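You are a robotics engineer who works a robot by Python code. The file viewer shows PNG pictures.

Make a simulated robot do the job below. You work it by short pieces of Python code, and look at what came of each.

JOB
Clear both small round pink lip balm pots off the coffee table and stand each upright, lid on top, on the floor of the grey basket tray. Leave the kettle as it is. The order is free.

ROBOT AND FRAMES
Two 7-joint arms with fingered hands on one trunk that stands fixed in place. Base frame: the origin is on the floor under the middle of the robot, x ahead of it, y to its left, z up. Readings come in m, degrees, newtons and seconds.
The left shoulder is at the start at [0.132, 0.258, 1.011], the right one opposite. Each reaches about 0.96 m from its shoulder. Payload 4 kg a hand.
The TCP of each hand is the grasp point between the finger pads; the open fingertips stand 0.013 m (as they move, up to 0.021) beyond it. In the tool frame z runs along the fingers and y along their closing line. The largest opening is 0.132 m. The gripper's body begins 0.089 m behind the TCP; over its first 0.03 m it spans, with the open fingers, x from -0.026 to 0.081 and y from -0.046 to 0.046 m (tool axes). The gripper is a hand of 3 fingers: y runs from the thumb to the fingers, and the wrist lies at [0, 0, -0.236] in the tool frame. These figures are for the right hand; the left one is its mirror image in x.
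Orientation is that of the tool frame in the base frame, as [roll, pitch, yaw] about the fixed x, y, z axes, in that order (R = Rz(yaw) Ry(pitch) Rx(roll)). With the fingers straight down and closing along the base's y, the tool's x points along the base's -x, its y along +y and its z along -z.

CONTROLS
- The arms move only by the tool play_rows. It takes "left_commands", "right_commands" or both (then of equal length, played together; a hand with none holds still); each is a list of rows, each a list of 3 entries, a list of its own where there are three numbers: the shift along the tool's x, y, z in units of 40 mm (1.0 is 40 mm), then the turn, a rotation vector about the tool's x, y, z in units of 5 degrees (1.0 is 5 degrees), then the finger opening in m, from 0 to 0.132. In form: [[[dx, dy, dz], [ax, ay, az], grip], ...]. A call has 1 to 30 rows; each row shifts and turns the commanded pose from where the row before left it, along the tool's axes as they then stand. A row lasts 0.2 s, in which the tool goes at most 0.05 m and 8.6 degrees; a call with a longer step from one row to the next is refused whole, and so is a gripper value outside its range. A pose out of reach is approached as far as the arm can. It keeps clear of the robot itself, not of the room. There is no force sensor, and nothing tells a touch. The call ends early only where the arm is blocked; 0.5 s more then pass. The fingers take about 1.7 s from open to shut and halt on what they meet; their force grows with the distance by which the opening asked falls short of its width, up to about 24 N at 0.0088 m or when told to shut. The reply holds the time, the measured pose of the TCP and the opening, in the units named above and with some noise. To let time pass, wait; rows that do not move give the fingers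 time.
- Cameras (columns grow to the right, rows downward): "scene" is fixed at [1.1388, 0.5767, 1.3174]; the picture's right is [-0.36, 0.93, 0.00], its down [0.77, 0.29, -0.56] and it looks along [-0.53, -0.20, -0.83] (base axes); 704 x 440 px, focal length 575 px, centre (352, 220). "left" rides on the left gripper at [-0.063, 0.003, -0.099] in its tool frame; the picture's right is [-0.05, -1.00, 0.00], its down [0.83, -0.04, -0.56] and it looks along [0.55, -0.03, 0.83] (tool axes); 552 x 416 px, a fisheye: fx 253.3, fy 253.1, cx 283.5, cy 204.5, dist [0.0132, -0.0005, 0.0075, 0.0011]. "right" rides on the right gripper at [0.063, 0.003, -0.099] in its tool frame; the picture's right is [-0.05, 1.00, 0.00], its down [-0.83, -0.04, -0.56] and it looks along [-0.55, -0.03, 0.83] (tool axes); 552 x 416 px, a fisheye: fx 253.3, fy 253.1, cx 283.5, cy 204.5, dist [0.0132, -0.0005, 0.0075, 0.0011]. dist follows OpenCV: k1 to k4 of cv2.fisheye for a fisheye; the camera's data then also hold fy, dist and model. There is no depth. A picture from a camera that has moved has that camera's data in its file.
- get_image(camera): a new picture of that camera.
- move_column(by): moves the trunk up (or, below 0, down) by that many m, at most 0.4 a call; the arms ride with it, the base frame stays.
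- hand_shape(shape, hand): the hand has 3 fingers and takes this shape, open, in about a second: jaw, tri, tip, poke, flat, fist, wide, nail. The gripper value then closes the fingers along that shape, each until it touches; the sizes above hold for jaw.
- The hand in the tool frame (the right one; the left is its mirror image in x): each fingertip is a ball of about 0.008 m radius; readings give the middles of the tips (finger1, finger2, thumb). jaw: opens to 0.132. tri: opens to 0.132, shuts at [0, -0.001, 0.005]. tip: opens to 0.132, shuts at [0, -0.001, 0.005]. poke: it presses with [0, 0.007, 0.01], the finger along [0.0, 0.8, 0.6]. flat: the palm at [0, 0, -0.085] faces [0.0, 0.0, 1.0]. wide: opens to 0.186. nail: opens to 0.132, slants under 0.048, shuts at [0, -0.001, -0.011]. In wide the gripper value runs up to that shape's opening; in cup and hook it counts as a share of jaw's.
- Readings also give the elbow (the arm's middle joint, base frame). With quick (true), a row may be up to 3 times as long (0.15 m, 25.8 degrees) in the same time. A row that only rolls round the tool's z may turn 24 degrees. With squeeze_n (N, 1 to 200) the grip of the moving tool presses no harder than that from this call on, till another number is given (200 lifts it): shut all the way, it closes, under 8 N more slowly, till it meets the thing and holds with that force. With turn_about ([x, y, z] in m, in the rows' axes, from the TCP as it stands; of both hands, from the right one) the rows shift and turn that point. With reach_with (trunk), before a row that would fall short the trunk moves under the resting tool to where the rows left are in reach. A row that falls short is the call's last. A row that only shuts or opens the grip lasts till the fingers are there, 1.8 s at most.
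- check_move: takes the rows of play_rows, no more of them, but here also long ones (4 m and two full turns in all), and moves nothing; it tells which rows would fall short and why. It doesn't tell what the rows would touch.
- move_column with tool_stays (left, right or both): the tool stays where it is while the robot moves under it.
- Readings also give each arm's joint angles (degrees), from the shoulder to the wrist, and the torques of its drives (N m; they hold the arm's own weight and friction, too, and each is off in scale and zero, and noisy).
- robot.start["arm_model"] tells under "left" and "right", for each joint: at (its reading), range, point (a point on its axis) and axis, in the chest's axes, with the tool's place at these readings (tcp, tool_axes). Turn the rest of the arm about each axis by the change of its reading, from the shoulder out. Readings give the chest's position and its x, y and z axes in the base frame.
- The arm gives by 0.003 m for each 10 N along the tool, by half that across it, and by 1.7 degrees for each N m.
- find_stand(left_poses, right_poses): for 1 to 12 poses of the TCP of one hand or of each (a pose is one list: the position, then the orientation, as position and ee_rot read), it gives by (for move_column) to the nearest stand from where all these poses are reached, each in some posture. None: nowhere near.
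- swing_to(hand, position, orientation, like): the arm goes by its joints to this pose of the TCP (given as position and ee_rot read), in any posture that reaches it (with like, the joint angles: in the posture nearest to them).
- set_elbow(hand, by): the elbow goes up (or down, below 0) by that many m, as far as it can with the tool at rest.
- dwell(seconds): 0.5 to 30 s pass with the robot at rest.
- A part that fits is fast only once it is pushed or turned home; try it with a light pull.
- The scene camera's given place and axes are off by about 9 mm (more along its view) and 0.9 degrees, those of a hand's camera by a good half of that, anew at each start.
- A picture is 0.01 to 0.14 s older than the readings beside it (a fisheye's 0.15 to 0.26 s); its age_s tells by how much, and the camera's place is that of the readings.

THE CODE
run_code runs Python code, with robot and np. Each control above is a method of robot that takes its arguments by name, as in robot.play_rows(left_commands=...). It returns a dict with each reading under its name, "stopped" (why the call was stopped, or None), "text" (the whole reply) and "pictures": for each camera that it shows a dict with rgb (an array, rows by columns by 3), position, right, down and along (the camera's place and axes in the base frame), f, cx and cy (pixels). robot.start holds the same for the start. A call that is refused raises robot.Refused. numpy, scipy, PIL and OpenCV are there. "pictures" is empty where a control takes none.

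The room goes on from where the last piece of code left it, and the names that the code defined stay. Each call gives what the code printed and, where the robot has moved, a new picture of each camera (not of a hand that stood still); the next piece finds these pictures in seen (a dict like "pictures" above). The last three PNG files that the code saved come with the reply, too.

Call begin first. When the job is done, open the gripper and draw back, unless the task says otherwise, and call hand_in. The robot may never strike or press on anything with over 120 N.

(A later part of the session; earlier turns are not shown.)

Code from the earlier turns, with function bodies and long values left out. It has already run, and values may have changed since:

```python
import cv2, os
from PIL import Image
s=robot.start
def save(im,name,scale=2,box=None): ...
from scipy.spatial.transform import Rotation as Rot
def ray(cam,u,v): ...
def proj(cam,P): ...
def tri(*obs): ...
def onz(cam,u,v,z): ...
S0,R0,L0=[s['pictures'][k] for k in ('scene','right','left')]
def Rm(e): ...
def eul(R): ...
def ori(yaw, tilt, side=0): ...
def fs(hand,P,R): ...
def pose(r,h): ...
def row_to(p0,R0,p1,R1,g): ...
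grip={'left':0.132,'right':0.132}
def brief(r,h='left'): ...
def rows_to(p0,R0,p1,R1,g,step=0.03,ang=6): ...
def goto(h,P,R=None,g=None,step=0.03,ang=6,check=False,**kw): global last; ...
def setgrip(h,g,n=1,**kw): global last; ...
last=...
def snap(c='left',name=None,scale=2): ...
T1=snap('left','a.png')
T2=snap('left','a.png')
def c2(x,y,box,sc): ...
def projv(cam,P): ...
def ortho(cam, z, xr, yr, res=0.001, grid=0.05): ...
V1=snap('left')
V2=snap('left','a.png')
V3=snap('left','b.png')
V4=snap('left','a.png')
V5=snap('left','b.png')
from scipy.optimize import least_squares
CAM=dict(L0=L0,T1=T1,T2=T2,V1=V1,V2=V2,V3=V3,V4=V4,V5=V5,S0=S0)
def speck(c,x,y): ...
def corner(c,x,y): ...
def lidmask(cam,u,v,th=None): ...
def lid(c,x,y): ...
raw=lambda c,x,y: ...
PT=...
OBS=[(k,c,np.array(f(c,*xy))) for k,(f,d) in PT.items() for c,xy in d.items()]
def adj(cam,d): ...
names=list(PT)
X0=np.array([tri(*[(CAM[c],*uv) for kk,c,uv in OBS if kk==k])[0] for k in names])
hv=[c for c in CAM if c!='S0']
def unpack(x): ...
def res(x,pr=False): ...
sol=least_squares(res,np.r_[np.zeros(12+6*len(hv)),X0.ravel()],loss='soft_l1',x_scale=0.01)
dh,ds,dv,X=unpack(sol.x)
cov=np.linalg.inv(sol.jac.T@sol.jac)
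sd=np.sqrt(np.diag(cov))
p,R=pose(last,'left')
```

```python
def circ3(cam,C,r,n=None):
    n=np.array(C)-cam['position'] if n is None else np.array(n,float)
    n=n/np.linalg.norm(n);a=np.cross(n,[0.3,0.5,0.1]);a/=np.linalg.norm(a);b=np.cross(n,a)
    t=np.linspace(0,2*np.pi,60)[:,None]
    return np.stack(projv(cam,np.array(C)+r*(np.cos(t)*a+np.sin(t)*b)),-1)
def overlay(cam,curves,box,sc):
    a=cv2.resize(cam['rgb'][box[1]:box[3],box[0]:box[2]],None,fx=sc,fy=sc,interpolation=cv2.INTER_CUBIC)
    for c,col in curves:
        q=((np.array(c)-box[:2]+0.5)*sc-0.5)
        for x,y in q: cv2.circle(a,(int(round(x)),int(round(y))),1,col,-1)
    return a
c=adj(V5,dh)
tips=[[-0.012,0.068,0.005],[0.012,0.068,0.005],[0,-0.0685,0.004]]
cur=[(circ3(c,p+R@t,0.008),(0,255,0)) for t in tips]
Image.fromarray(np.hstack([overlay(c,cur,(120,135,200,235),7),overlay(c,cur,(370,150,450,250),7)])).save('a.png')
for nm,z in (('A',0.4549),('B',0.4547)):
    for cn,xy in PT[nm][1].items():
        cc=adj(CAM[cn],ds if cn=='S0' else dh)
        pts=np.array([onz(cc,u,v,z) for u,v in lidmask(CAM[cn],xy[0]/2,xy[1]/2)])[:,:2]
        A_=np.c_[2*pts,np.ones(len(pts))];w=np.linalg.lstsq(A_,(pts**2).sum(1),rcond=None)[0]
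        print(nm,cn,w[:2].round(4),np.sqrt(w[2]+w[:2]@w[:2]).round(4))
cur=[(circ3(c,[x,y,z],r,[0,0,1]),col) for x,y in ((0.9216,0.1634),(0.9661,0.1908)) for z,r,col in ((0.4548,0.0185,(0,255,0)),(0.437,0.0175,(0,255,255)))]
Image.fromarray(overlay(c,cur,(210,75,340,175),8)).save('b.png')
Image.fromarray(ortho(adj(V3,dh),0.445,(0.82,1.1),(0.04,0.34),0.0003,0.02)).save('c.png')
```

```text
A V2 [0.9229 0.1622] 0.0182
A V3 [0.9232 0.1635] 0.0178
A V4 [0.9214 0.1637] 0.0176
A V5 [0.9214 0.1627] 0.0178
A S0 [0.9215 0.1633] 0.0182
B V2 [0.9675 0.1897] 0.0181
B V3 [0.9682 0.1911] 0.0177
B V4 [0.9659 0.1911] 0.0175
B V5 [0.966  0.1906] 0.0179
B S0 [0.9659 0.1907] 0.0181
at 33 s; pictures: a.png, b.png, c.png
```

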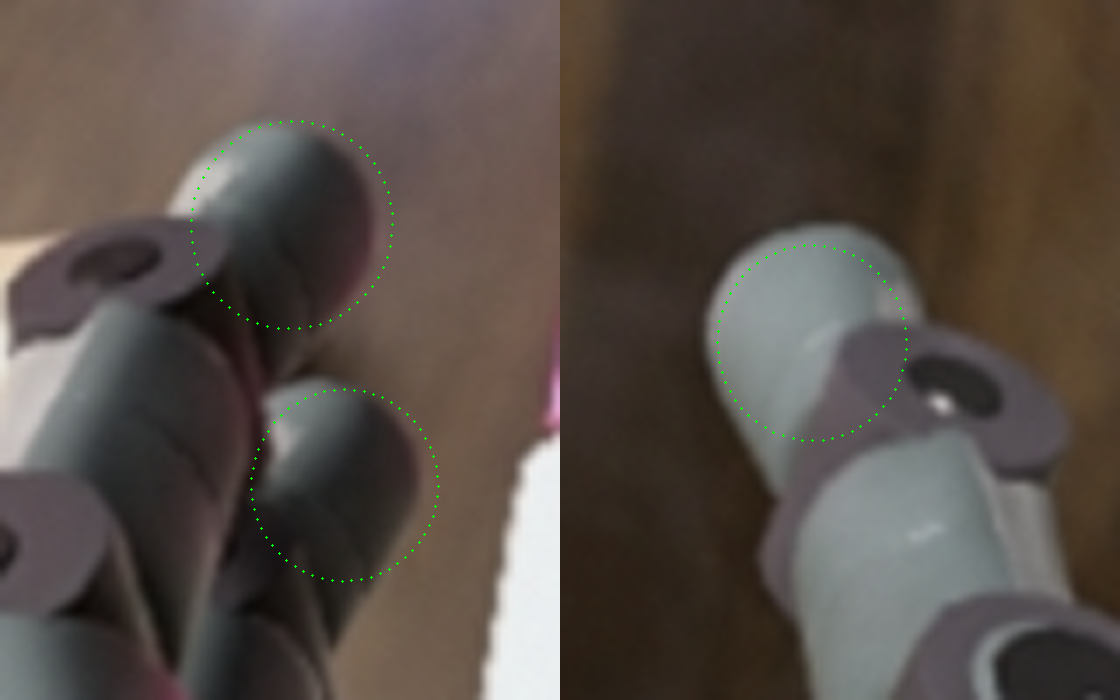

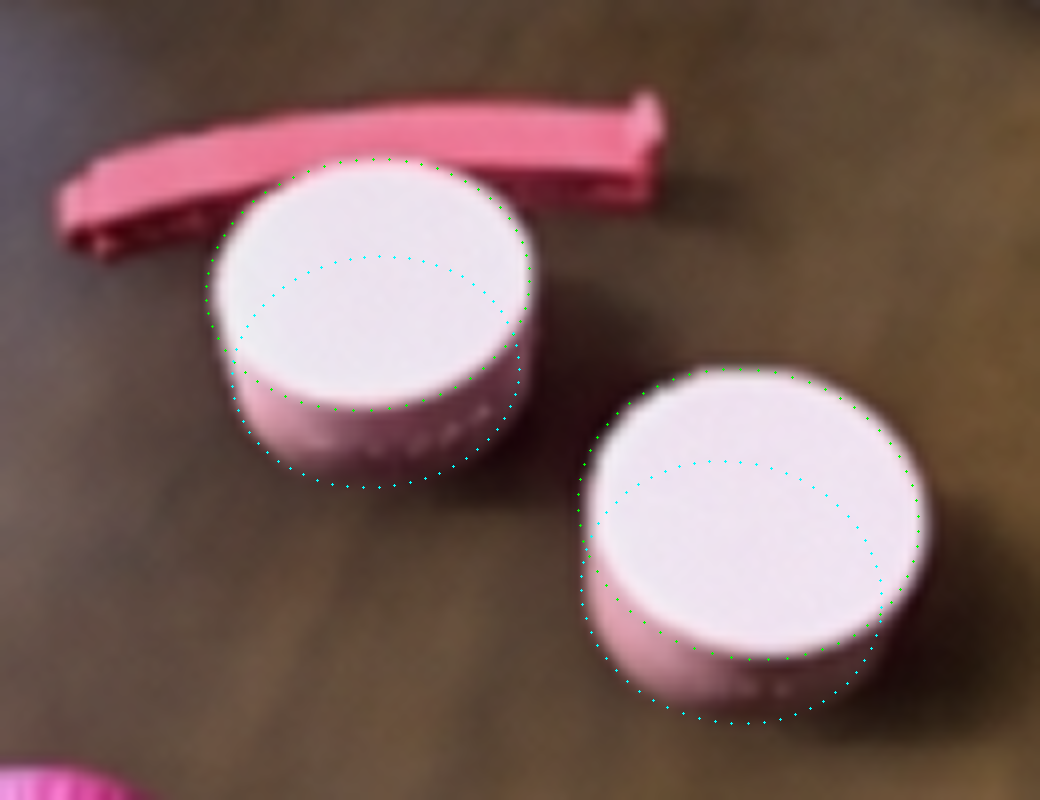

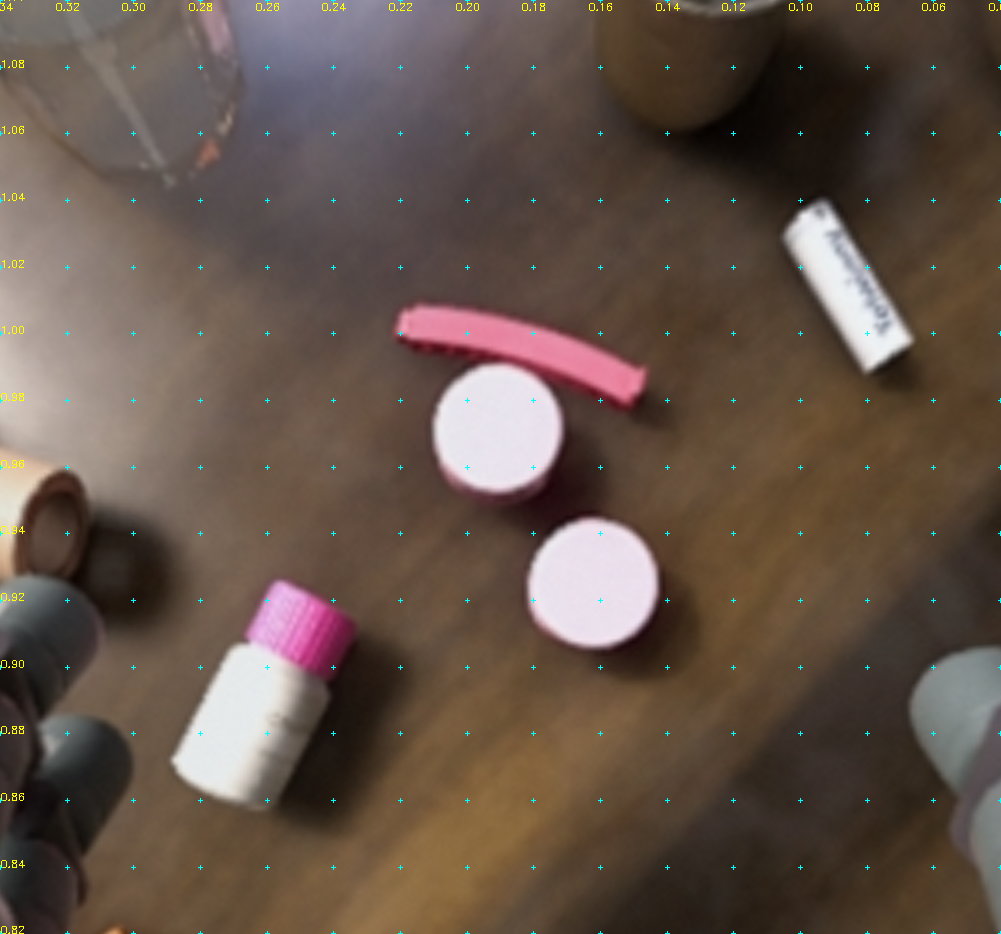

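```python
TIPOBS=[(np.array(tips[0]),np.array([158.4,166.7])),(np.array(tips[1]),np.array([166.4,201.7])),(np.array(tips[2]),np.array([405.7,197.0]))]
p5,R5=pose(last,'left')
def res2(x):
    c=adj(V5,x[:6])
    return np.r_[res(x),np.concatenate([(proj(c,p5+R5@t)-uv)/1.0 for t,uv in TIPOBS])]
sol=least_squares(res2,sol.x,loss='soft_l1',x_scale=0.01)
print(res2(sol.x)[-6:].round(2));res(sol.x,True);dh,ds,dv,X=unpack(sol.x)
cov=np.linalg.inv(sol.jac.T@sol.jac);sd=np.sqrt(np.diag(cov))
print('dh',dh[:3].round(4),np.degrees(dh[3:]).round(2),sd[:6].round(4));print('ds',ds[:3].round(4),np.degrees(ds[3:]).round(2))
for k,x,e in zip(names,X,unpack(sd)[3]):print(k,x.round(4),e.round(4))
def fk(q,h='left',r=None):
    r=r or last
    m=s['arm_model'][h];R=np.eye(3);t=np.zeros(3);pts=[]
    for i in range(7):
        P=np.array(m['point'][i]);a=np.array(m['axis'][i]);a=a/np.linalg.norm(a)
        pts.append(R@P+t)
        Ri=Rot.from_rotvec(a*np.radians(q[i]-m['at'][i])).as_matrix()
        t=R@(P-Ri@P)+t;R=R@Ri
    C=np.array(r['chest axes']).T;c=np.array(r['chest position'])
    return c+C@(R@np.array(m['tcp'])+t),C@R@np.array(m['tool_axes']).T,np.array([c+C@p for p in pts])
pp,RR,pts=fk(last['left_joint angles']);print(pp,eul(RR),pts[3],last['left_position'],last['left_ee_rot'],last['left_elbow'])
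rng=np.array(s['arm_model']['left']['range'])
def ik(P,R,q0,h='left'):
    def f(q):
        p,Rr,_=fk(q,h);return np.r_[(p-P)*1000,np.degrees(Rot.from_matrix(R.T@Rr).as_rotvec())*3,(q-q0)*0.002]
    z=least_squares(f,np.clip(q0,rng[:,0]+1,rng[:,1]-1),bounds=(rng[:,0],rng[:,1]),max_nfev=60)
    return z.x,np.linalg.norm(z.fun[:6])
for P,R_ in (([0.922,0.163,0.45],ori(-5,22)),([0.966,0.191,0.452],ori(-10,33)),([0.5,0.79,0.43],ori(90,20))):
    print(P)
    for q0 in ([90,20,-70,40,70,-70,-20],[70,60,-60,40,-70,60,-20],[60,90,-40,40,-70,60,-20],[-30,140,50,40,-100,50,-40],[100,20,0,40,-160,80,0]):
        q,e=ik(np.array(P),R_,np.array(q0,float));print('  ',q.round(0),round(e,2),fk(q)[2][3].round(3))
```

```text
[ 0.27 -1.37  0.06  1.16 -0.23  0.32]
hR V1 [0.13 1.21]
dh [-0.0003  0.0021 -0.0105] [ 0.05 -0.12 -0.01] [0.0006 0.0007 0.0008 0.0035 0.0025 0.0019]
ds [-0.0004  0.0001  0.0181] [-0.03 -0.1  -0.65]
cr1 [0.8211 0.46   0.4349] [0.0009 0.0009 0.0013]
cr2 [ 0.9547 -0.0337  0.4353] [0.0013 0.002  0.0021]
cr3 [0.7361 0.7644 0.4365] [0.0012 0.0014 0.0018]
cr4 [0.5024 0.4601 0.4361] [0.0013 0.001  0.0026]
pc1 [0.5973 0.4498 0.4368] [0.0009 0.0008 0.0018]
pc2 [0.5662 0.4501 0.4369] [0.001  0.0009 0.0019]
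pc3 [0.5911 0.2655 0.4356] [0.0012 0.001  0.0022]
pc4 [0.6857 0.3546 0.4347] [0.0015 0.0009 0.0037]
A [0.921  0.1625 0.4534] [0.001  0.0008 0.0016]
B [0.9656 0.19   0.4532] [0.0011 0.0008 0.0015]
ball [0.6904 0.4557 0.4383] [0.0011 0.0011 0.002 ]
hL [0.4969 0.8827 0.4676] [0.0014 0.0022 0.0037]
hR [0.5575 0.8226 0.4647] [0.0013 0.0018 0.0032]
[0.85476321 0.20839332 0.52541562] [179.8567759   50.36540108 154.82487337] [0.44458707 0.46758019 0.89243986] [0.8603, 0.2092, 0.5195] [-179.7, 50.1, 155.1] [0.4424, 0.4699, 0.8923]
[0.922, 0.163, 0.45]
   [ 89.   8. -64.  43.  44. -60. 119.] 0.0 [0.474 0.278 0.742]
   [  99.    8.  -75.   20. -112.   52.  -82.] 0.0 [0.495 0.276 0.789]
   [  99.    8.  -74.   20. -112.   52.  -82.] 0.0 [0.495 0.277 0.788]
   [-66. 147.  64.  61. -88.  27. -64.] 79.51 [0.473 0.418 0.86 ]
   [  89.    4.  -26.   27. -157.   60.  -87.] 0.0 [0.479 0.269 0.752]
[0.966, 0.191, 0.452]
   [ 87.   6. -53.  35.  37. -46. 106.] 0.0 [0.47  0.267 0.736]
   [  98.    6.  -72.   10. -102.   37. -101.] 0.0 [0.494 0.266 0.783]
   [  97.    6.  -67.   10. -107.   37. -101.] 0.0 [0.493 0.267 0.783]
   [-66. 147.  60.  57. -79.  16. -77.] 82.32 [0.472 0.419 0.858]
   [  90.    4.  -13.   18. -159.   44. -104.] 0.0 [0.483 0.273 0.76 ]
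[0.5, 0.79, 0.43]
   [  75.   87.  -86.   84.   66.  -50. -167.] 0.0 [0.211 0.595 0.878]
   [ 64.  85. -68.  63. -99.  50. -14.] 0.0 [0.218 0.593 0.868]
   [  50.   85.  -52.   63. -101.   51.  -14.] 0.0 [0.214 0.593 0.863]
   [-42.  99.  24.  62. -85.  42. -14.] 0.0 [0.248 0.59  0.902]
   [  18.   59.   20.   66. -138.   72.  -27.] 0.01 [0.17  0.553 0.739]
at 33 s; pictures: none, as the robot has not moved
```

```python
def go(h,P,R=None,g=None,**kw):
    p0,R0=pose(last,h)
    rows=rows_to(p0,R0,P,R0 if R is None else R,grip[h] if g is None else g,kw.get('step',0.03),kw.get('ang',6))
    t=robot.check_move(**{h+'_commands':rows[:30]})['text']
    if 'every row is in reach' not in t:
        raise RuntimeError(t)
    return goto(h,P,R,g,**kw)
go('left',[0.80,0.30,0.62],ori(-5,40),g=0.07)
go('left',[0.70,0.50,0.68],ori(25,35))
for q0 in ([90,50,-65,90,-100,50,-50],[70,60,-60,90,-100,50,-50]):
    q,e=ik(np.array([0.70,0.50,0.68]),ori(25,35),np.array(q0,float));print('  ',q.round(0),round(e,2),fk(q)[2][3].round(3))
qa=np.array(last['left_joint angles'])
for a in np.linspace(0,1,6):
    pp,RR,pts=fk(qa+(q-qa)*a);print(pp.round(3),pts[3].round(3),pts[5].round(3))
```

```text
t 35.1 stop None left [0.7985, 0.3006, 0.6213] [-179.9, 39.9, 175.1] gap 0.0683 
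  q [-41.4, 122.0, 57.2, 97.3, -113.6, 39.7, -40.9] elbow [0.3733, 0.5303, 0.9537] 
  tau [21.98, 2.68, 10.07, -2.0, 0.25, -0.49, -0.23] tips [[-0.0116, 0.0416, 0.0057], [0.0112, 0.0421, 0.005], [-0.0003, -0.0439, 0.0037]]
t 37.2 stop None left [0.6996, 0.5011, 0.6804] [-179.8, 35.1, -154.7] gap 0.0689 
  q [-27.1, 94.7, 56.1, 106.2, -115.3, 63.5, -37.6] elbow [0.2317, 0.5936, 0.9222] 
  tau [14.1, 5.58, 10.52, -1.2, 0.12, -0.33, -0.14] tips [[-0.012, 0.0432, 0.0057], [0.0112, 0.0427, 0.0057], [-0.0003, -0.0439, 0.0037]]
   [  93.   85.  -62.  105. -118.   67.  -40.] 0.0 [0.235 0.593 0.898]
   [  82.   84.  -50.  105. -119.   68.  -41.] 0.0 [0.234 0.593 0.891]
[0.696 0.498 0.687] [0.232 0.593 0.925] [0.571 0.441 0.879]
[0.686 0.524 0.69 ] [0.218 0.596 0.923] [0.564 0.459 0.881]
[0.68  0.536 0.687] [0.21  0.597 0.914] [0.56  0.469 0.879]
[0.68  0.534 0.681] [0.21  0.597 0.902] [0.561 0.469 0.874]
[0.688 0.519 0.677] [0.219 0.595 0.893] [0.567 0.459 0.872]
[0.7  0.5  0.68] [0.234 0.593 0.891] [0.577 0.443 0.874]
at 37 s; pictures: scene, left
```

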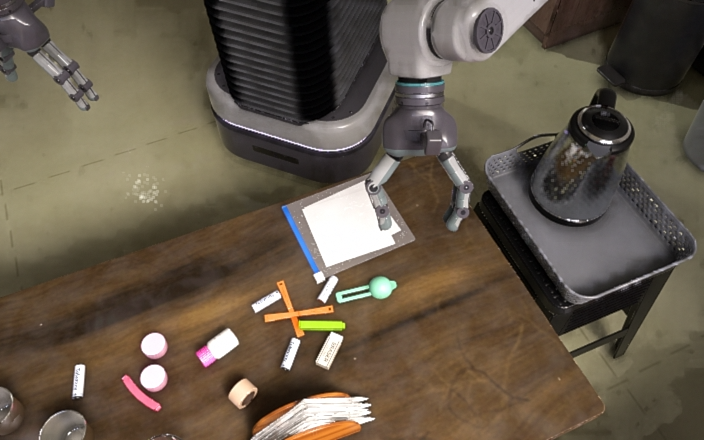

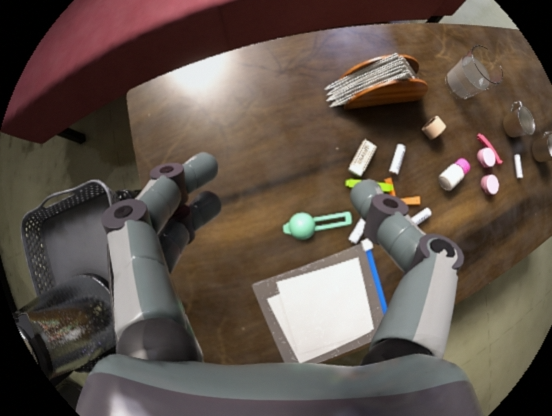

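```python
last=robot.swing_to(hand='left',position=[0.70,0.50,0.68],orientation=list(map(float,eul(ori(25,35)))),like=[93,85,-62,105,-118,67,-40]);brief(last)
def chk(seq,h='left',g=0.055):
    p0,R0=pose(last,h);rows=[]
    for P,R in seq:
        rows.append(row_to(p0,R0,P,R,g));p0,R0=np.array(P),R
    return robot.check_move(**{h+'_commands':rows})['text'].split('\n')[0]
for t in (15,18,20,22,25):
    print('A',t,chk([([0.82,0.22,0.56],ori(-5,30)),([0.90,0.165,0.50],ori(-5,t)),([0.921,0.1625,0.448],ori(-5,t))]))
for t in (28,30,32,35):
    print('B',t,chk([([0.82,0.22,0.56],ori(-5,30)),([0.945,0.19,0.49],ori(-10,t)),([0.9656,0.19,0.452],ori(-10,t))]))
```

```text
t 42.4 stop None left [0.6988, 0.4995, 0.6799] [179.8, 34.7, -155.3] gap 0.0689 
  q [-67.4, 93.6, 99.4, 106.6, -116.6, 66.9, -39.8] elbow [0.2295, 0.595, 0.9032] 
  tau [13.81, -1.98, 10.07, -0.37, 0.25, -0.48, -0.14] tips [[-0.012, 0.0432, 0.0057], [0.0112, 0.0427, 0.0057], [-0.0003, -0.0439, 0.0037]]
A 15 left hand would fall short: row 2, 3 (row 2: joint 1, 2 at its end (1 is at the shoulder); short by 0.067 m and 9.0 degrees; no clear posture reaches the last pose from here; it does with the tool turned by [-3.0, -30.0, 0.0] degrees about the base axes; with reach_with the robot looks for a place from which the rows are in reach)
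A 18 left hand would fall short: row 2, 3 (row 2: joint 1, 2 at its end (1 is at the shoulder); short by 0.064 m and 7.0 degrees; another posture of the arm reaches the last pose; with reach_with the robot looks for a place from which the rows are in reach)
A 20 left hand would fall short: row 2, 3 (row 2: joint 1, 2 at its end (1 is at the shoulder); short by 0.062 m and 5.0 degrees; another posture of the arm reaches the last pose; with reach_with the robot looks for a place from which the rows are in reach)
A 22 left hand would fall short: row 2, 3 (row 2: joint 1, 2 at its end (1 is at the shoulder); short by 0.06 m and 5.0 degrees; another posture of the arm reaches the last pose; with reach_with the robot looks for a place from which the rows are in reach)
A 25 left hand would fall short: row 2, 3 (row 2: joint 1, 2 at its end (1 is at the shoulder); short by 0.057 m and 3.0 degrees; another posture of the arm reaches the last pose; with reach_with the robot looks for a place from which the rows are in reach)
B 28 left hand would fall short: row 2, 3 (row 2: joint 1, 2 at its end (1 is at the shoulder); short by 0.079 m and 3.0 degrees; another posture of the arm reaches the last pose; with reach_with the robot looks for a place from which the rows are in reach)
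B 30 left hand would fall short: row 2, 3 (row 2: joint 1, 2 at its end (1 is at the shoulder); short by 0.077 m and 3.0 degrees; another posture of the arm reaches the last pose; with reach_with the robot looks for a place from which the rows are in reach)
B 32 left hand would fall short: row 2, 3 (row 2: joint 1, 2 at its end (1 is at the shoulder); short by 0.075 m and 3.0 degrees; another posture of the arm reaches the last pose; with reach_with the robot looks for a place from which the rows are in reach)
B 35 left hand would fall short: row 2, 3 (row 2: joint 1, 2 at its end (1 is at the shoulder); short by 0.071 m and 3.0 degrees; another posture of the arm reaches the last pose; with reach_with the robot looks for a place from which the rows are in reach)
at 42 s; pictures: scene
```

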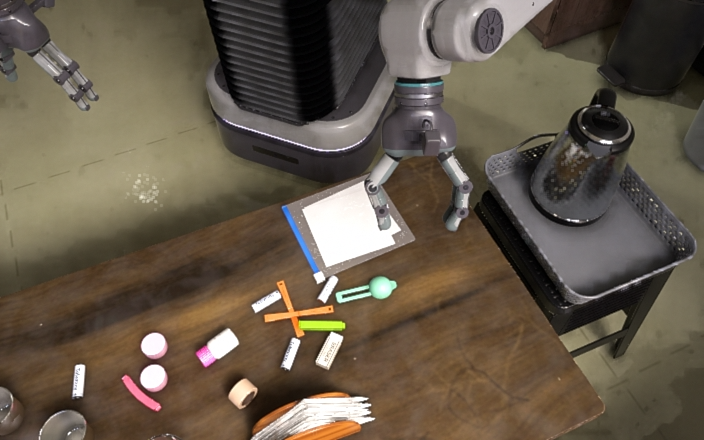

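```python
print(last['text'][-400:])
Pt=np.array([0.82,0.25,0.64]);Rt=ori(-5,30)
q,e=ik(Pt,Rt,np.array([110,30,-70,80,-110,60,-70.]));print(q.round(0),e,fk(q)[2][3].round(3))
qa=np.array(last['left_joint angles'])
for a in np.linspace(0,1,6):
    pp,RR,pts=fk(qa+(q-qa)*a);print(pp.round(3),pts[3].round(3),pts[5].round(3))
try:
    last=robot.swing_to(hand='left',position=list(map(float,Pt)),orientation=list(map(float,eul(Rt))),like=list(map(float,q)));brief(last)
except robot.Refused as e: print(e)
```

```text
[-0.0119, 0.0738, 0.0044], [-0.0001, -0.0749, 0.0044]]
right_joint angles: [105.4, 39.9, -73.3, 114.8, 81.3, -100.7, -17.8]
right_joint torques: [23.97, 2.96, 9.1, 1.89, -1.35, -0.08, 0.21]
right_elbow: [0.4482, -0.453, 0.8365]
trunk travel left (down, up): [0.002, 0.464]
chest position: [0.1495, 0.0001, 0.9248]
chest axes: [[0.8519, -0.0006, -0.5237], [0.0, 1.0, -0.0012], [0.5237, 0.001, 0.8519]]
[ 105.   50.  -74.   86. -116.   67.  -58.] 4.693225120956404e-05 [0.413 0.497 0.849]
[0.694 0.497 0.687] [0.231 0.593 0.904] [0.571 0.44  0.881]
[0.655 0.594 0.676] [0.182 0.597 0.894] [0.548 0.518 0.872]
[0.641 0.6   0.615] [0.17  0.59  0.836] [0.542 0.548 0.823]
[0.691 0.5   0.564] [0.221 0.569 0.778] [0.588 0.496 0.777]
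[0.765 0.35  0.577] [0.32  0.537 0.774] [0.659 0.378 0.786]
[0.82 0.25 0.64] [0.413 0.497 0.849] [0.702 0.26  0.845]
t 49.1 stop None left [0.8198, 0.2506, 0.6335] [-179.8, 29.9, 175.2] gap 0.0689 
  q [104.0, 50.5, -72.5, 87.7, -116.8, 67.6, -57.1] elbow [0.4113, 0.4997, 0.8417] 
  tau [24.23, 2.2, 10.37, 1.68, 0.25, -0.46, -0.14] tips [[-0.012, 0.0432, 0.0057], [0.0112, 0.0427, 0.0057], [-0.0003, -0.0439, 0.0037]]
at 49 s; pictures: scene, right, left
```

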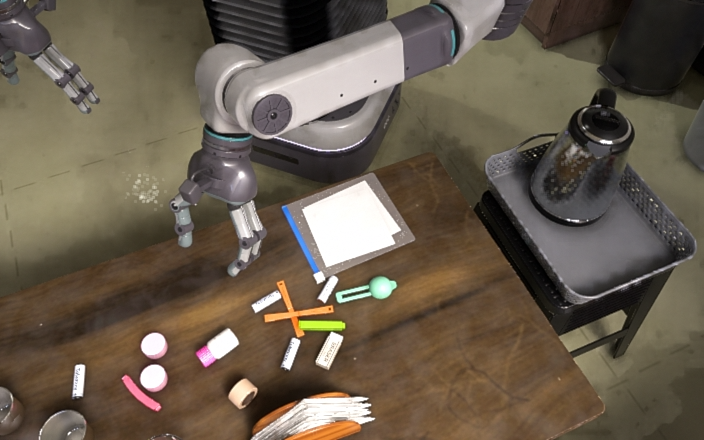

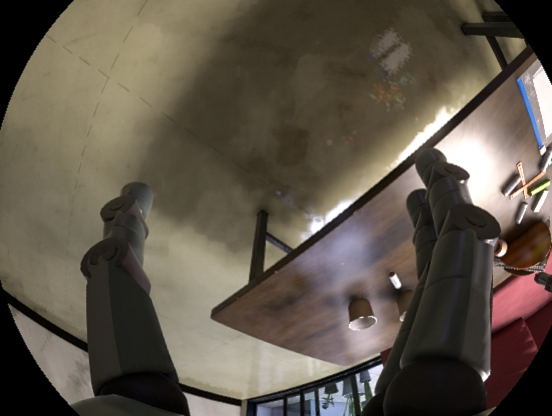

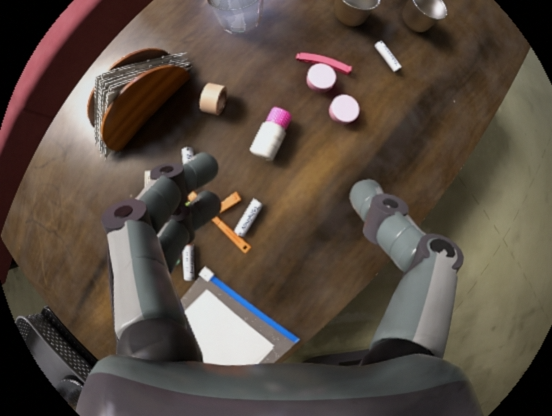

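```python
go('right',[0.74,-0.08,0.58],ori(45,25))
go('right',[0.79,-0.02,0.50],ori(52,38))
W1=snap('right','a.png')
for t in (15,18,20,22,25):
    print('A',t,chk([([0.90,0.165,0.49],ori(-5,t)),([0.921,0.1625,0.448],ori(-5,t))]))
for t in (28,30,32,35):
    print('B',t,chk([([0.945,0.19,0.49],ori(-10,t)),([0.9656,0.19,0.452],ori(-10,t))]))
u,v=proj(W1,[0.94,0.175,0.445]).astype(int)
save(W1['rgb'],'b.png',10,(u-50,v-35,u+50,v+35))
```

```text
t 51.4 stop None right [0.7404, -0.0805, 0.58] [179.9, 25.0, -134.8] gap 0.1321 
  q [96.9, 41.1, -79.9, 109.8, 60.8, -66.9, -66.2] elbow [0.4294, -0.4561, 0.7982] 
  tau [24.16, 3.9, 10.07, 3.56, -1.54, 0.14, 0.18] tips [[0.012, 0.0742, 0.0048], [-0.0119, 0.0738, 0.0044], [-0.0001, -0.0749, 0.0044]]
t 52.6 stop None right [0.7905, -0.0171, 0.4978] [179.7, 37.8, -128.4] gap 0.1321 
  q [88.6, 31.9, -81.5, 93.2, 53.8, -45.0, -77.0] elbow [0.4383, -0.4094, 0.7455] 
  tau [24.76, 3.18, 9.55, 5.02, -1.47, 0.41, 0.27] tips [[0.012, 0.0742, 0.0048], [-0.0119, 0.0738, 0.0044], [-0.0001, -0.0749, 0.0044]]
view 7 right [ 0.7197 -0.1021  0.5376]
A 15 left hand would fall short: row 2 (row 2: joint 4 at its end (1 is at the shoulder); short by 0.015 m and 0.0 degrees; another posture of the arm reaches the last pose; with reach_with the robot looks for a place from which the rows are in reach)
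A 18 every row is in reach
A 20 every row is in reach
A 22 every row is in reach
A 25 every row is in reach
B 28 left hand would fall short: row 2 (row 2: joint 4 at its end (1 is at the shoulder); short by 0.011 m and 0.0 degrees; another posture of the arm reaches the last pose; with reach_with the robot looks for a place from which the rows are in reach)
B 30 every row is in reach
B 32 every row is in reach
B 35 every row is in reach
at 53 s; pictures: scene, right, a.png, b.png
```

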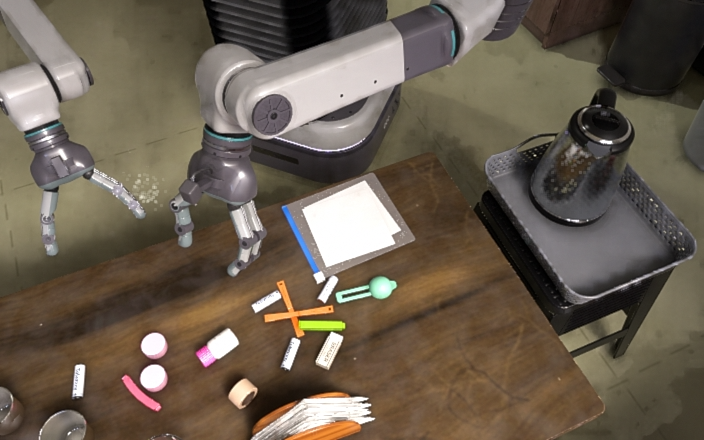

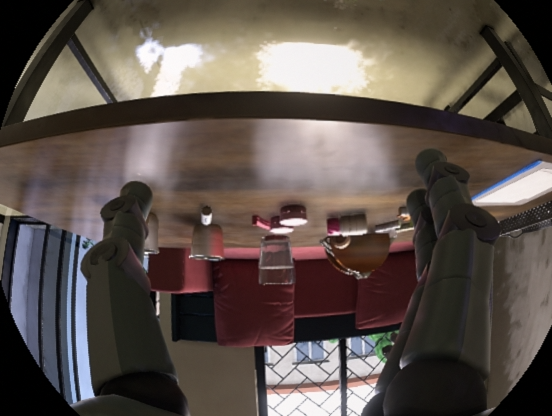

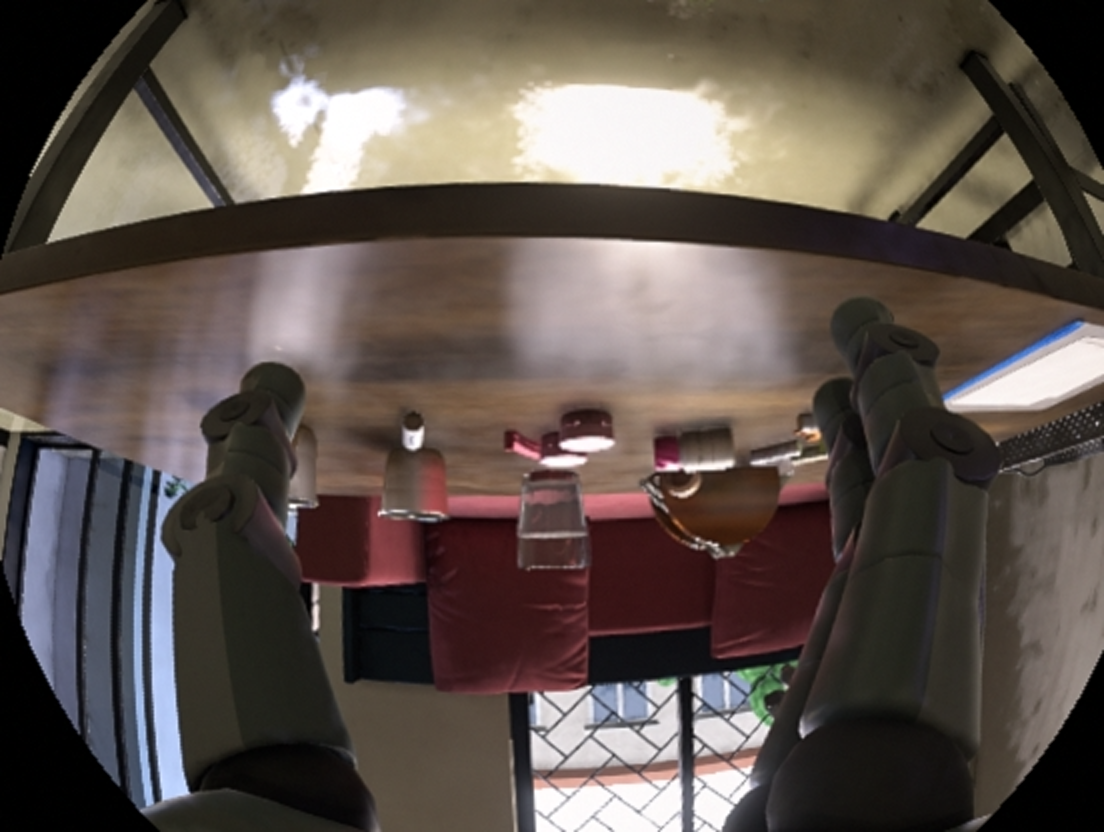

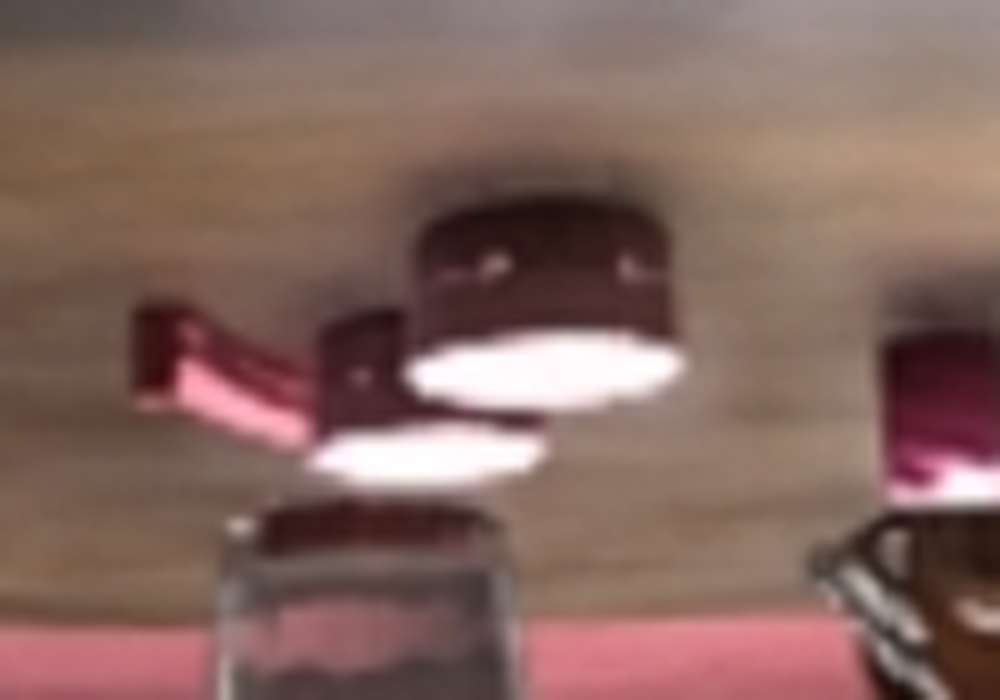

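```python
ZT=0.4353; ZL=0.4533
def tcp_for(c,R,zsurf,clear=0.001):
    # TCP such that the three tips surround a pot at c and the lowest tip is 'clear' above the surface
    low=min((R@np.array(t))[2] for t in ([0.012,0.024,0.005],[-0.012,0.024,0.005]))
    z=zsurf+0.008+clear-low
    off=R@np.array([0,0.0013,0.005])
    return np.array([c[0]-off[0],c[1]-off[1],z])
def fitlid(cam,P,z,th=None):
    u,v=proj(cam,P)
    pts=np.array([onz(cam,a,b,z) for a,b in lidmask(cam,u,v,th)])[:,:2]
    A_=np.c_[2*pts,np.ones(len(pts))];w=np.linalg.lstsq(A_,(pts**2).sum(1),rcond=None)[0]
    rad=np.sqrt(w[2]+w[:2]@w[:2])
    return w[:2].round(4),rad.round(4),np.std(np.linalg.norm(pts-w[:2],axis=1)).round(4)
def side(name='b.png',P=None,sc=8):
    W=robot.get_image(camera='right')['pictures']['right']
    u,v=proj(W,P if P is not None else last['left_position']).astype(int)
    a=W['rgb'][max(v-45,0):v+45,max(u-70,0):u+70][::-1,::-1]
    a=(255*(a/255.)**0.7).astype('u1')
    save(a,name,sc);return W
RA=ori(-5,20);PA=tcp_for([0.921,0.1625],RA,ZT);print(PA)
go('left',PA+[-0.02,0,0.08],RA,g=0.056)
go('left',PA+[0,0,0.03],RA,step=0.015)
G1=adj(snap('left','a.png'),dh)
print(fitlid(G1,[0.921,0.1625,ZL],ZL),fitlid(G1,[0.9656,0.19,ZL],ZL))
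side()
print(last['chest position'])
```

```text
[0.9191831  0.16135399 0.4531027 ]
t 54.2 stop None left [0.8987, 0.1615, 0.5267] [179.8, 19.2, 174.8] gap 0.0564 
  q [102.8, 20.9, -74.2, 46.7, -115.7, 66.1, -69.0] elbow [0.4955, 0.3493, 0.8097] 
  tau [30.8, 1.23, 7.25, 2.49, 0.37, -0.38, -0.11] tips [[-0.0123, 0.0358, 0.005], [0.0123, 0.0355, 0.0043], [-0.001, -0.0367, 0.0041]]
t 55.4 stop None left [0.9198, 0.161, 0.4807] [180.0, 20.1, 174.9] gap 0.0568 
  q [100.8, 13.7, -73.3, 32.1, -115.4, 59.3, -75.9] elbow [0.4948, 0.3068, 0.7977] 
  tau [31.61, 0.64, 5.69, 3.06, 0.3, -0.45, -0.16] tips [[-0.0123, 0.0358, 0.005], [0.0123, 0.0355, 0.0043], [-0.001, -0.0367, 0.0041]]
view 8 left [0.9449 0.1612 0.5952]
(array([0.9231, 0.1587]), np.float64(0.0157), np.float64(0.0032)) (array([0.9657, 0.1894]), np.float64(0.0178), np.float64(0.0001))
[0.1507, 0.0001, 0.9232]
at 55 s; pictures: scene, left, a.png, b.png
```

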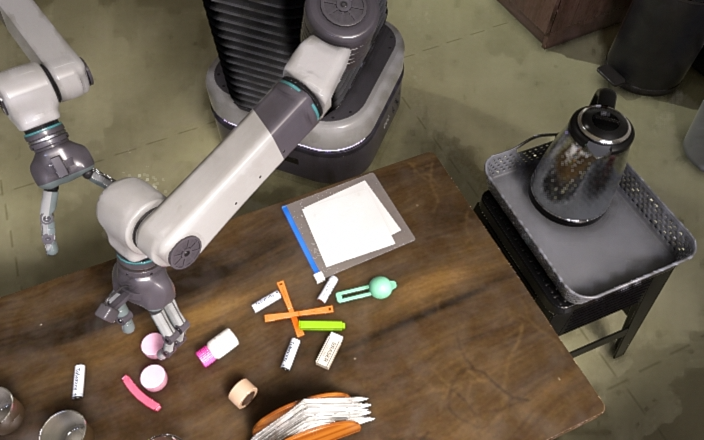

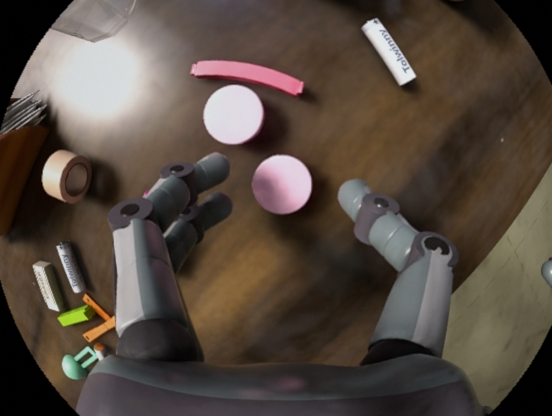

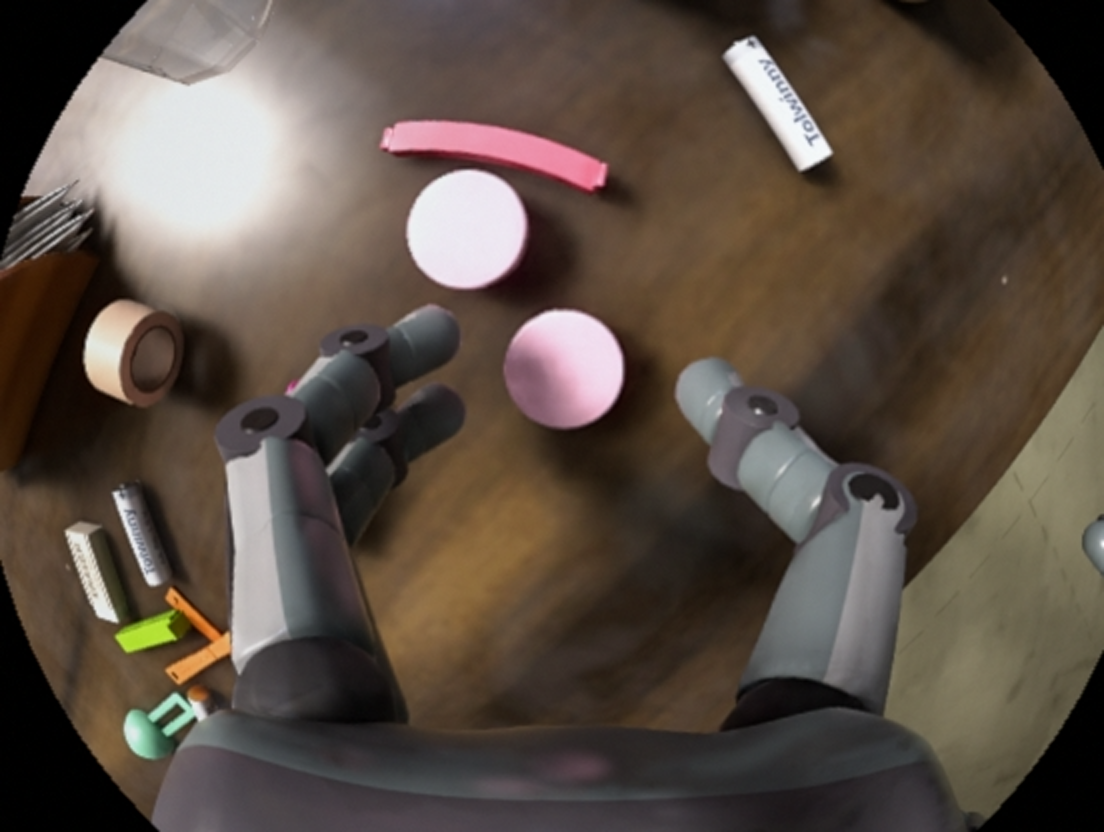

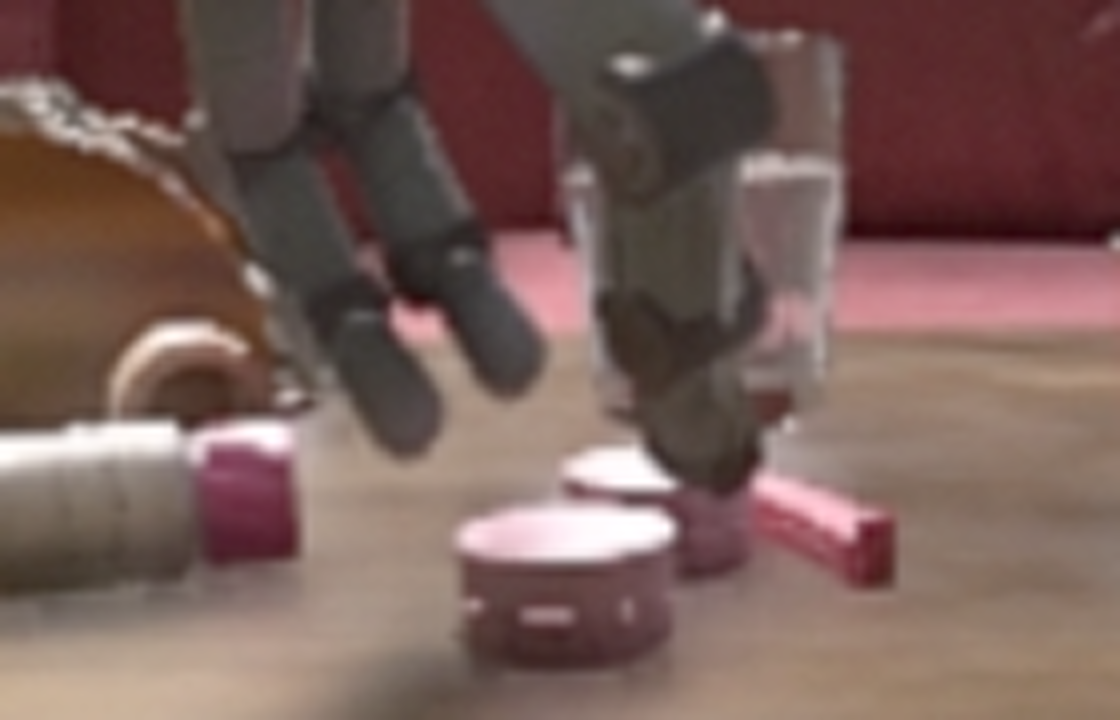

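```python
def fitlid2(cam,P,z,r0=0.018):
    # edge fit along radial lines, robust to shadow on the lid
    im=cv2.GaussianBlur(cam['rgb'].astype('f4'),(0,0),0.5);ch=im[...,2]
    c=np.array(P[:2],float)
    for it in range(3):
        E=[]
        for a in np.linspace(0,2*np.pi,72,endpoint=False):
            rr=np.linspace(r0-0.005,r0+0.005,51);d=np.array([np.cos(a),np.sin(a)])
            Q=np.c_[c+rr[:,None]*d,np.full(51,z)];u,v=projv(cam,Q)
            g=cv2.remap(ch,u[None].astype('f4'),v[None].astype('f4'),cv2.INTER_CUBIC)[0]
            dg=-np.gradient(cv2.GaussianBlur(g[None],(0,0),2)[0]);E.append(c+rr[dg.argmax()]*d)
        E=np.array(E)
        o=least_squares(lambda w:np.linalg.norm(E-w[:2],axis=1)-w[2],[*c,r0],loss='cauchy',f_scale=0.0003);c=o.x[:2]
    return o.x.round(4),np.median(np.abs(o.fun)).round(5)
print(fitlid2(G1,[0.921,0.1625],ZL))
go('left',PA+[0,0,0.012],RA,g=0.051,step=0.008)
G2=adj(snap('left'),dh);print(fitlid2(G2,[0.921,0.1625],ZL))
go('left',PA+[0,0,0.002],RA,step=0.005)
G2=adj(snap('left','a.png'),dh);print(fitlid2(G2,[0.921,0.1625],ZL))
side()
p,R=pose(last,'left');print([(p+R@t).round(4) for t in last['left_fingertips']])
```

```text
(array([0.9208, 0.1614, 0.0183]), np.float64(9e-05))
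t 56.2 stop None left [0.9205, 0.162, 0.4644] [180.0, 20.1, 174.9] gap 0.0483 
  q [99.8, 12.2, -73.1, 29.0, -115.3, 57.4, -77.3] elbow [0.4977, 0.3013, 0.7878] 
  tau [31.84, 0.56, 4.88, 2.95, 0.42, -0.38, -0.09] tips [[-0.0123, 0.031, 0.0046], [0.0116, 0.0313, 0.0048], [0.0009, -0.0314, 0.0033]]
view 9 left [0.9453 0.1608 0.5797]
(array([0.921 , 0.1602, 0.0184]), np.float64(2e-05))
t 57.1 stop None left [0.9179, 0.1593, 0.4555] [179.8, 20.0, 175.4] gap 0.0494 
  q [99.3, 11.6, -73.3, 28.0, -115.5, 56.7, -77.0] elbow [0.4955, 0.2941, 0.7864] 
  tau [30.82, 0.59, 4.59, 2.74, 0.36, -0.39, -0.11] tips [[-0.0127, 0.0329, 0.0056], [0.0126, 0.034, 0.0061], [-0.0003, -0.0333, 0.0037]]
view 10 left [0.9416 0.1604 0.5692]
(array([0.9183, 0.161 , 0.0182]), np.float64(4e-05))
[array([0.9343, 0.191 , 0.4547]), array([0.9109, 0.194 , 0.4456]), array([0.9168, 0.126 , 0.452 ])]
at 57 s; pictures: scene, left, a.png, b.png
```

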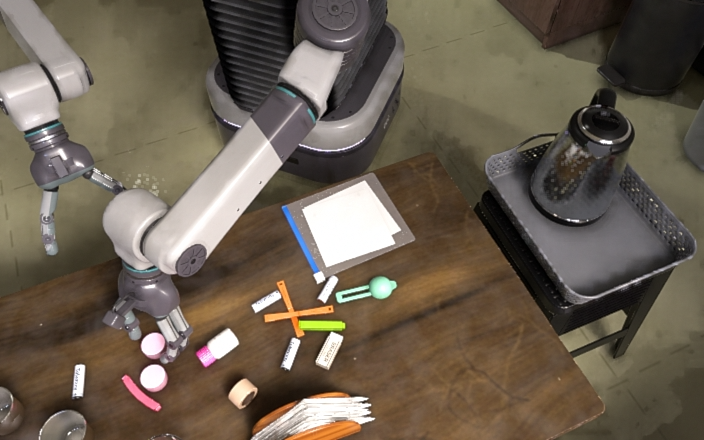

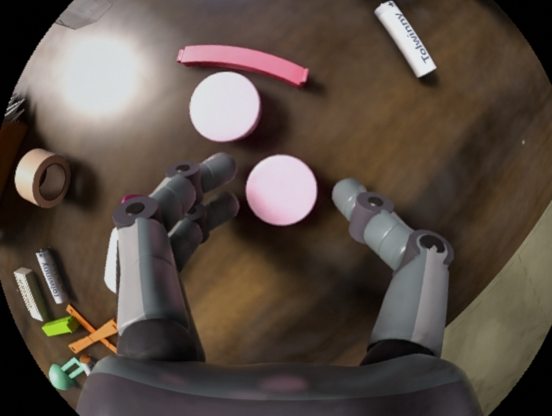

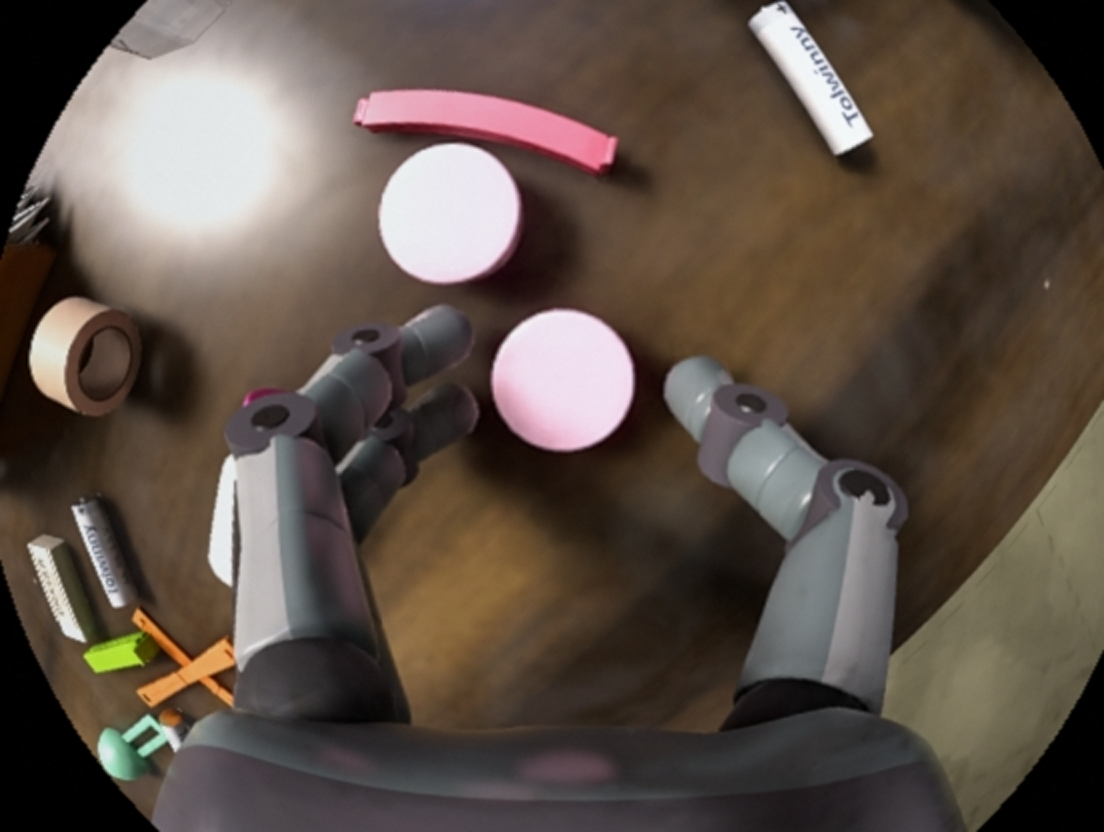

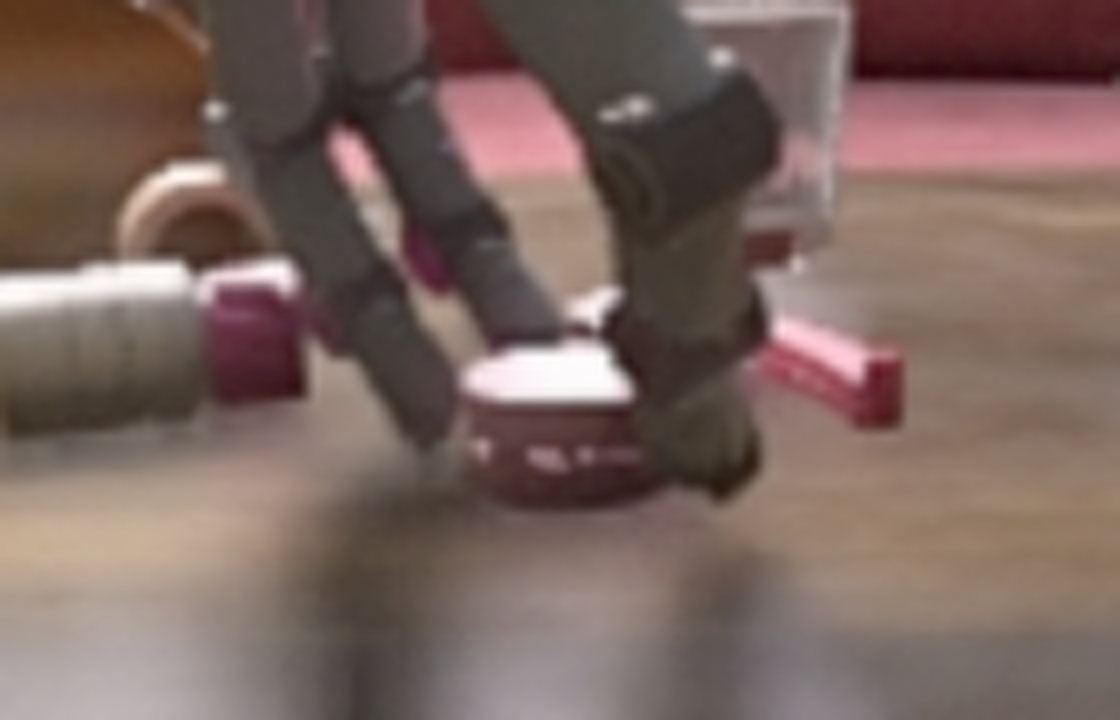

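```python
def rel(h,d,n=1,g=None,**kw):
    global last
    p,R=pose(last,h)
    if g is not None: grip[h]=g
    last=robot.play_rows(**{h+'_commands':[[list(map(float,R.T@np.array(d)/n/0.04)),[0,0,0],grip[h]]]*n},**kw)
    brief(last,h);return last
rel('left',[-0.001,0.0,-0.0025])
setgrip('left',0.0,squeeze_n=7)
last=robot.dwell(seconds=0.5);brief(last)
H0=adj(snap('left'),dh)
rel('left',[-0.004,0,0.02],n=4)
H1=adj(snap('left','a.png'),dh)
side()
```

```text
t 57.6 stop None left [0.9177, 0.1609, 0.4538] [179.8, 20.0, 175.1] gap 0.0495 
  q [99.2, 11.4, -73.3, 27.5, -115.5, 56.4, -77.3] elbow [0.4967, 0.2961, 0.7885] 
  tau [29.1, 0.03, 3.98, 1.71, 0.39, -0.19, -0.16] tips [[-0.0127, 0.0329, 0.0056], [0.0113, 0.0328, 0.0051], [-0.0003, -0.0333, 0.0037]]
t 58.9 stop None left [0.9177, 0.1613, 0.4536] [179.7, 20.0, 175.1] gap 0.0304 
  q [99.2, 11.4, -73.3, 27.5, -115.5, 56.5, -77.3] elbow [0.4967, 0.2961, 0.7885] 
  tau [28.56, -0.04, 4.93, 3.09, 0.55, -0.25, -0.09] tips [[-0.0121, 0.0234, 0.0066], [0.0123, 0.022, 0.0045], [0.0008, -0.0267, 0.0052]]
t 59.4 stop None left [0.9178, 0.1612, 0.4533] [179.7, 20.0, 175.1] gap 0.0305 
  q [99.2, 11.4, -73.3, 27.4, -115.5, 56.5, -77.3] elbow [0.4955, 0.2946, 0.789] 
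  tau [28.61, -0.69, 4.95, 2.41, 0.61, -0.3, -0.12] tips [[-0.0118, 0.0225, 0.0045], [0.0119, 0.0224, 0.0046], [-0.0003, -0.0257, 0.0035]]
view 11 left [0.9437 0.162  0.5678]
t 60.7 stop None left [0.9118, 0.1614, 0.4718] [179.8, 20.2, 175.3] gap 0.03 
  q [99.9, 15.0, -74.2, 34.7, -115.9, 59.0, -73.6] elbow [0.4951, 0.3181, 0.7902] 
  tau [30.76, -0.02, 6.07, 2.5, 0.5, -0.3, -0.17] tips [[-0.0107, 0.0216, 0.0056], [0.0116, 0.0212, 0.0053], [-0.0006, -0.0245, 0.0041]]
view 12 left [0.9372 0.1623 0.586 ]
at 61 s; pictures: scene, left, a.png, b.png
```

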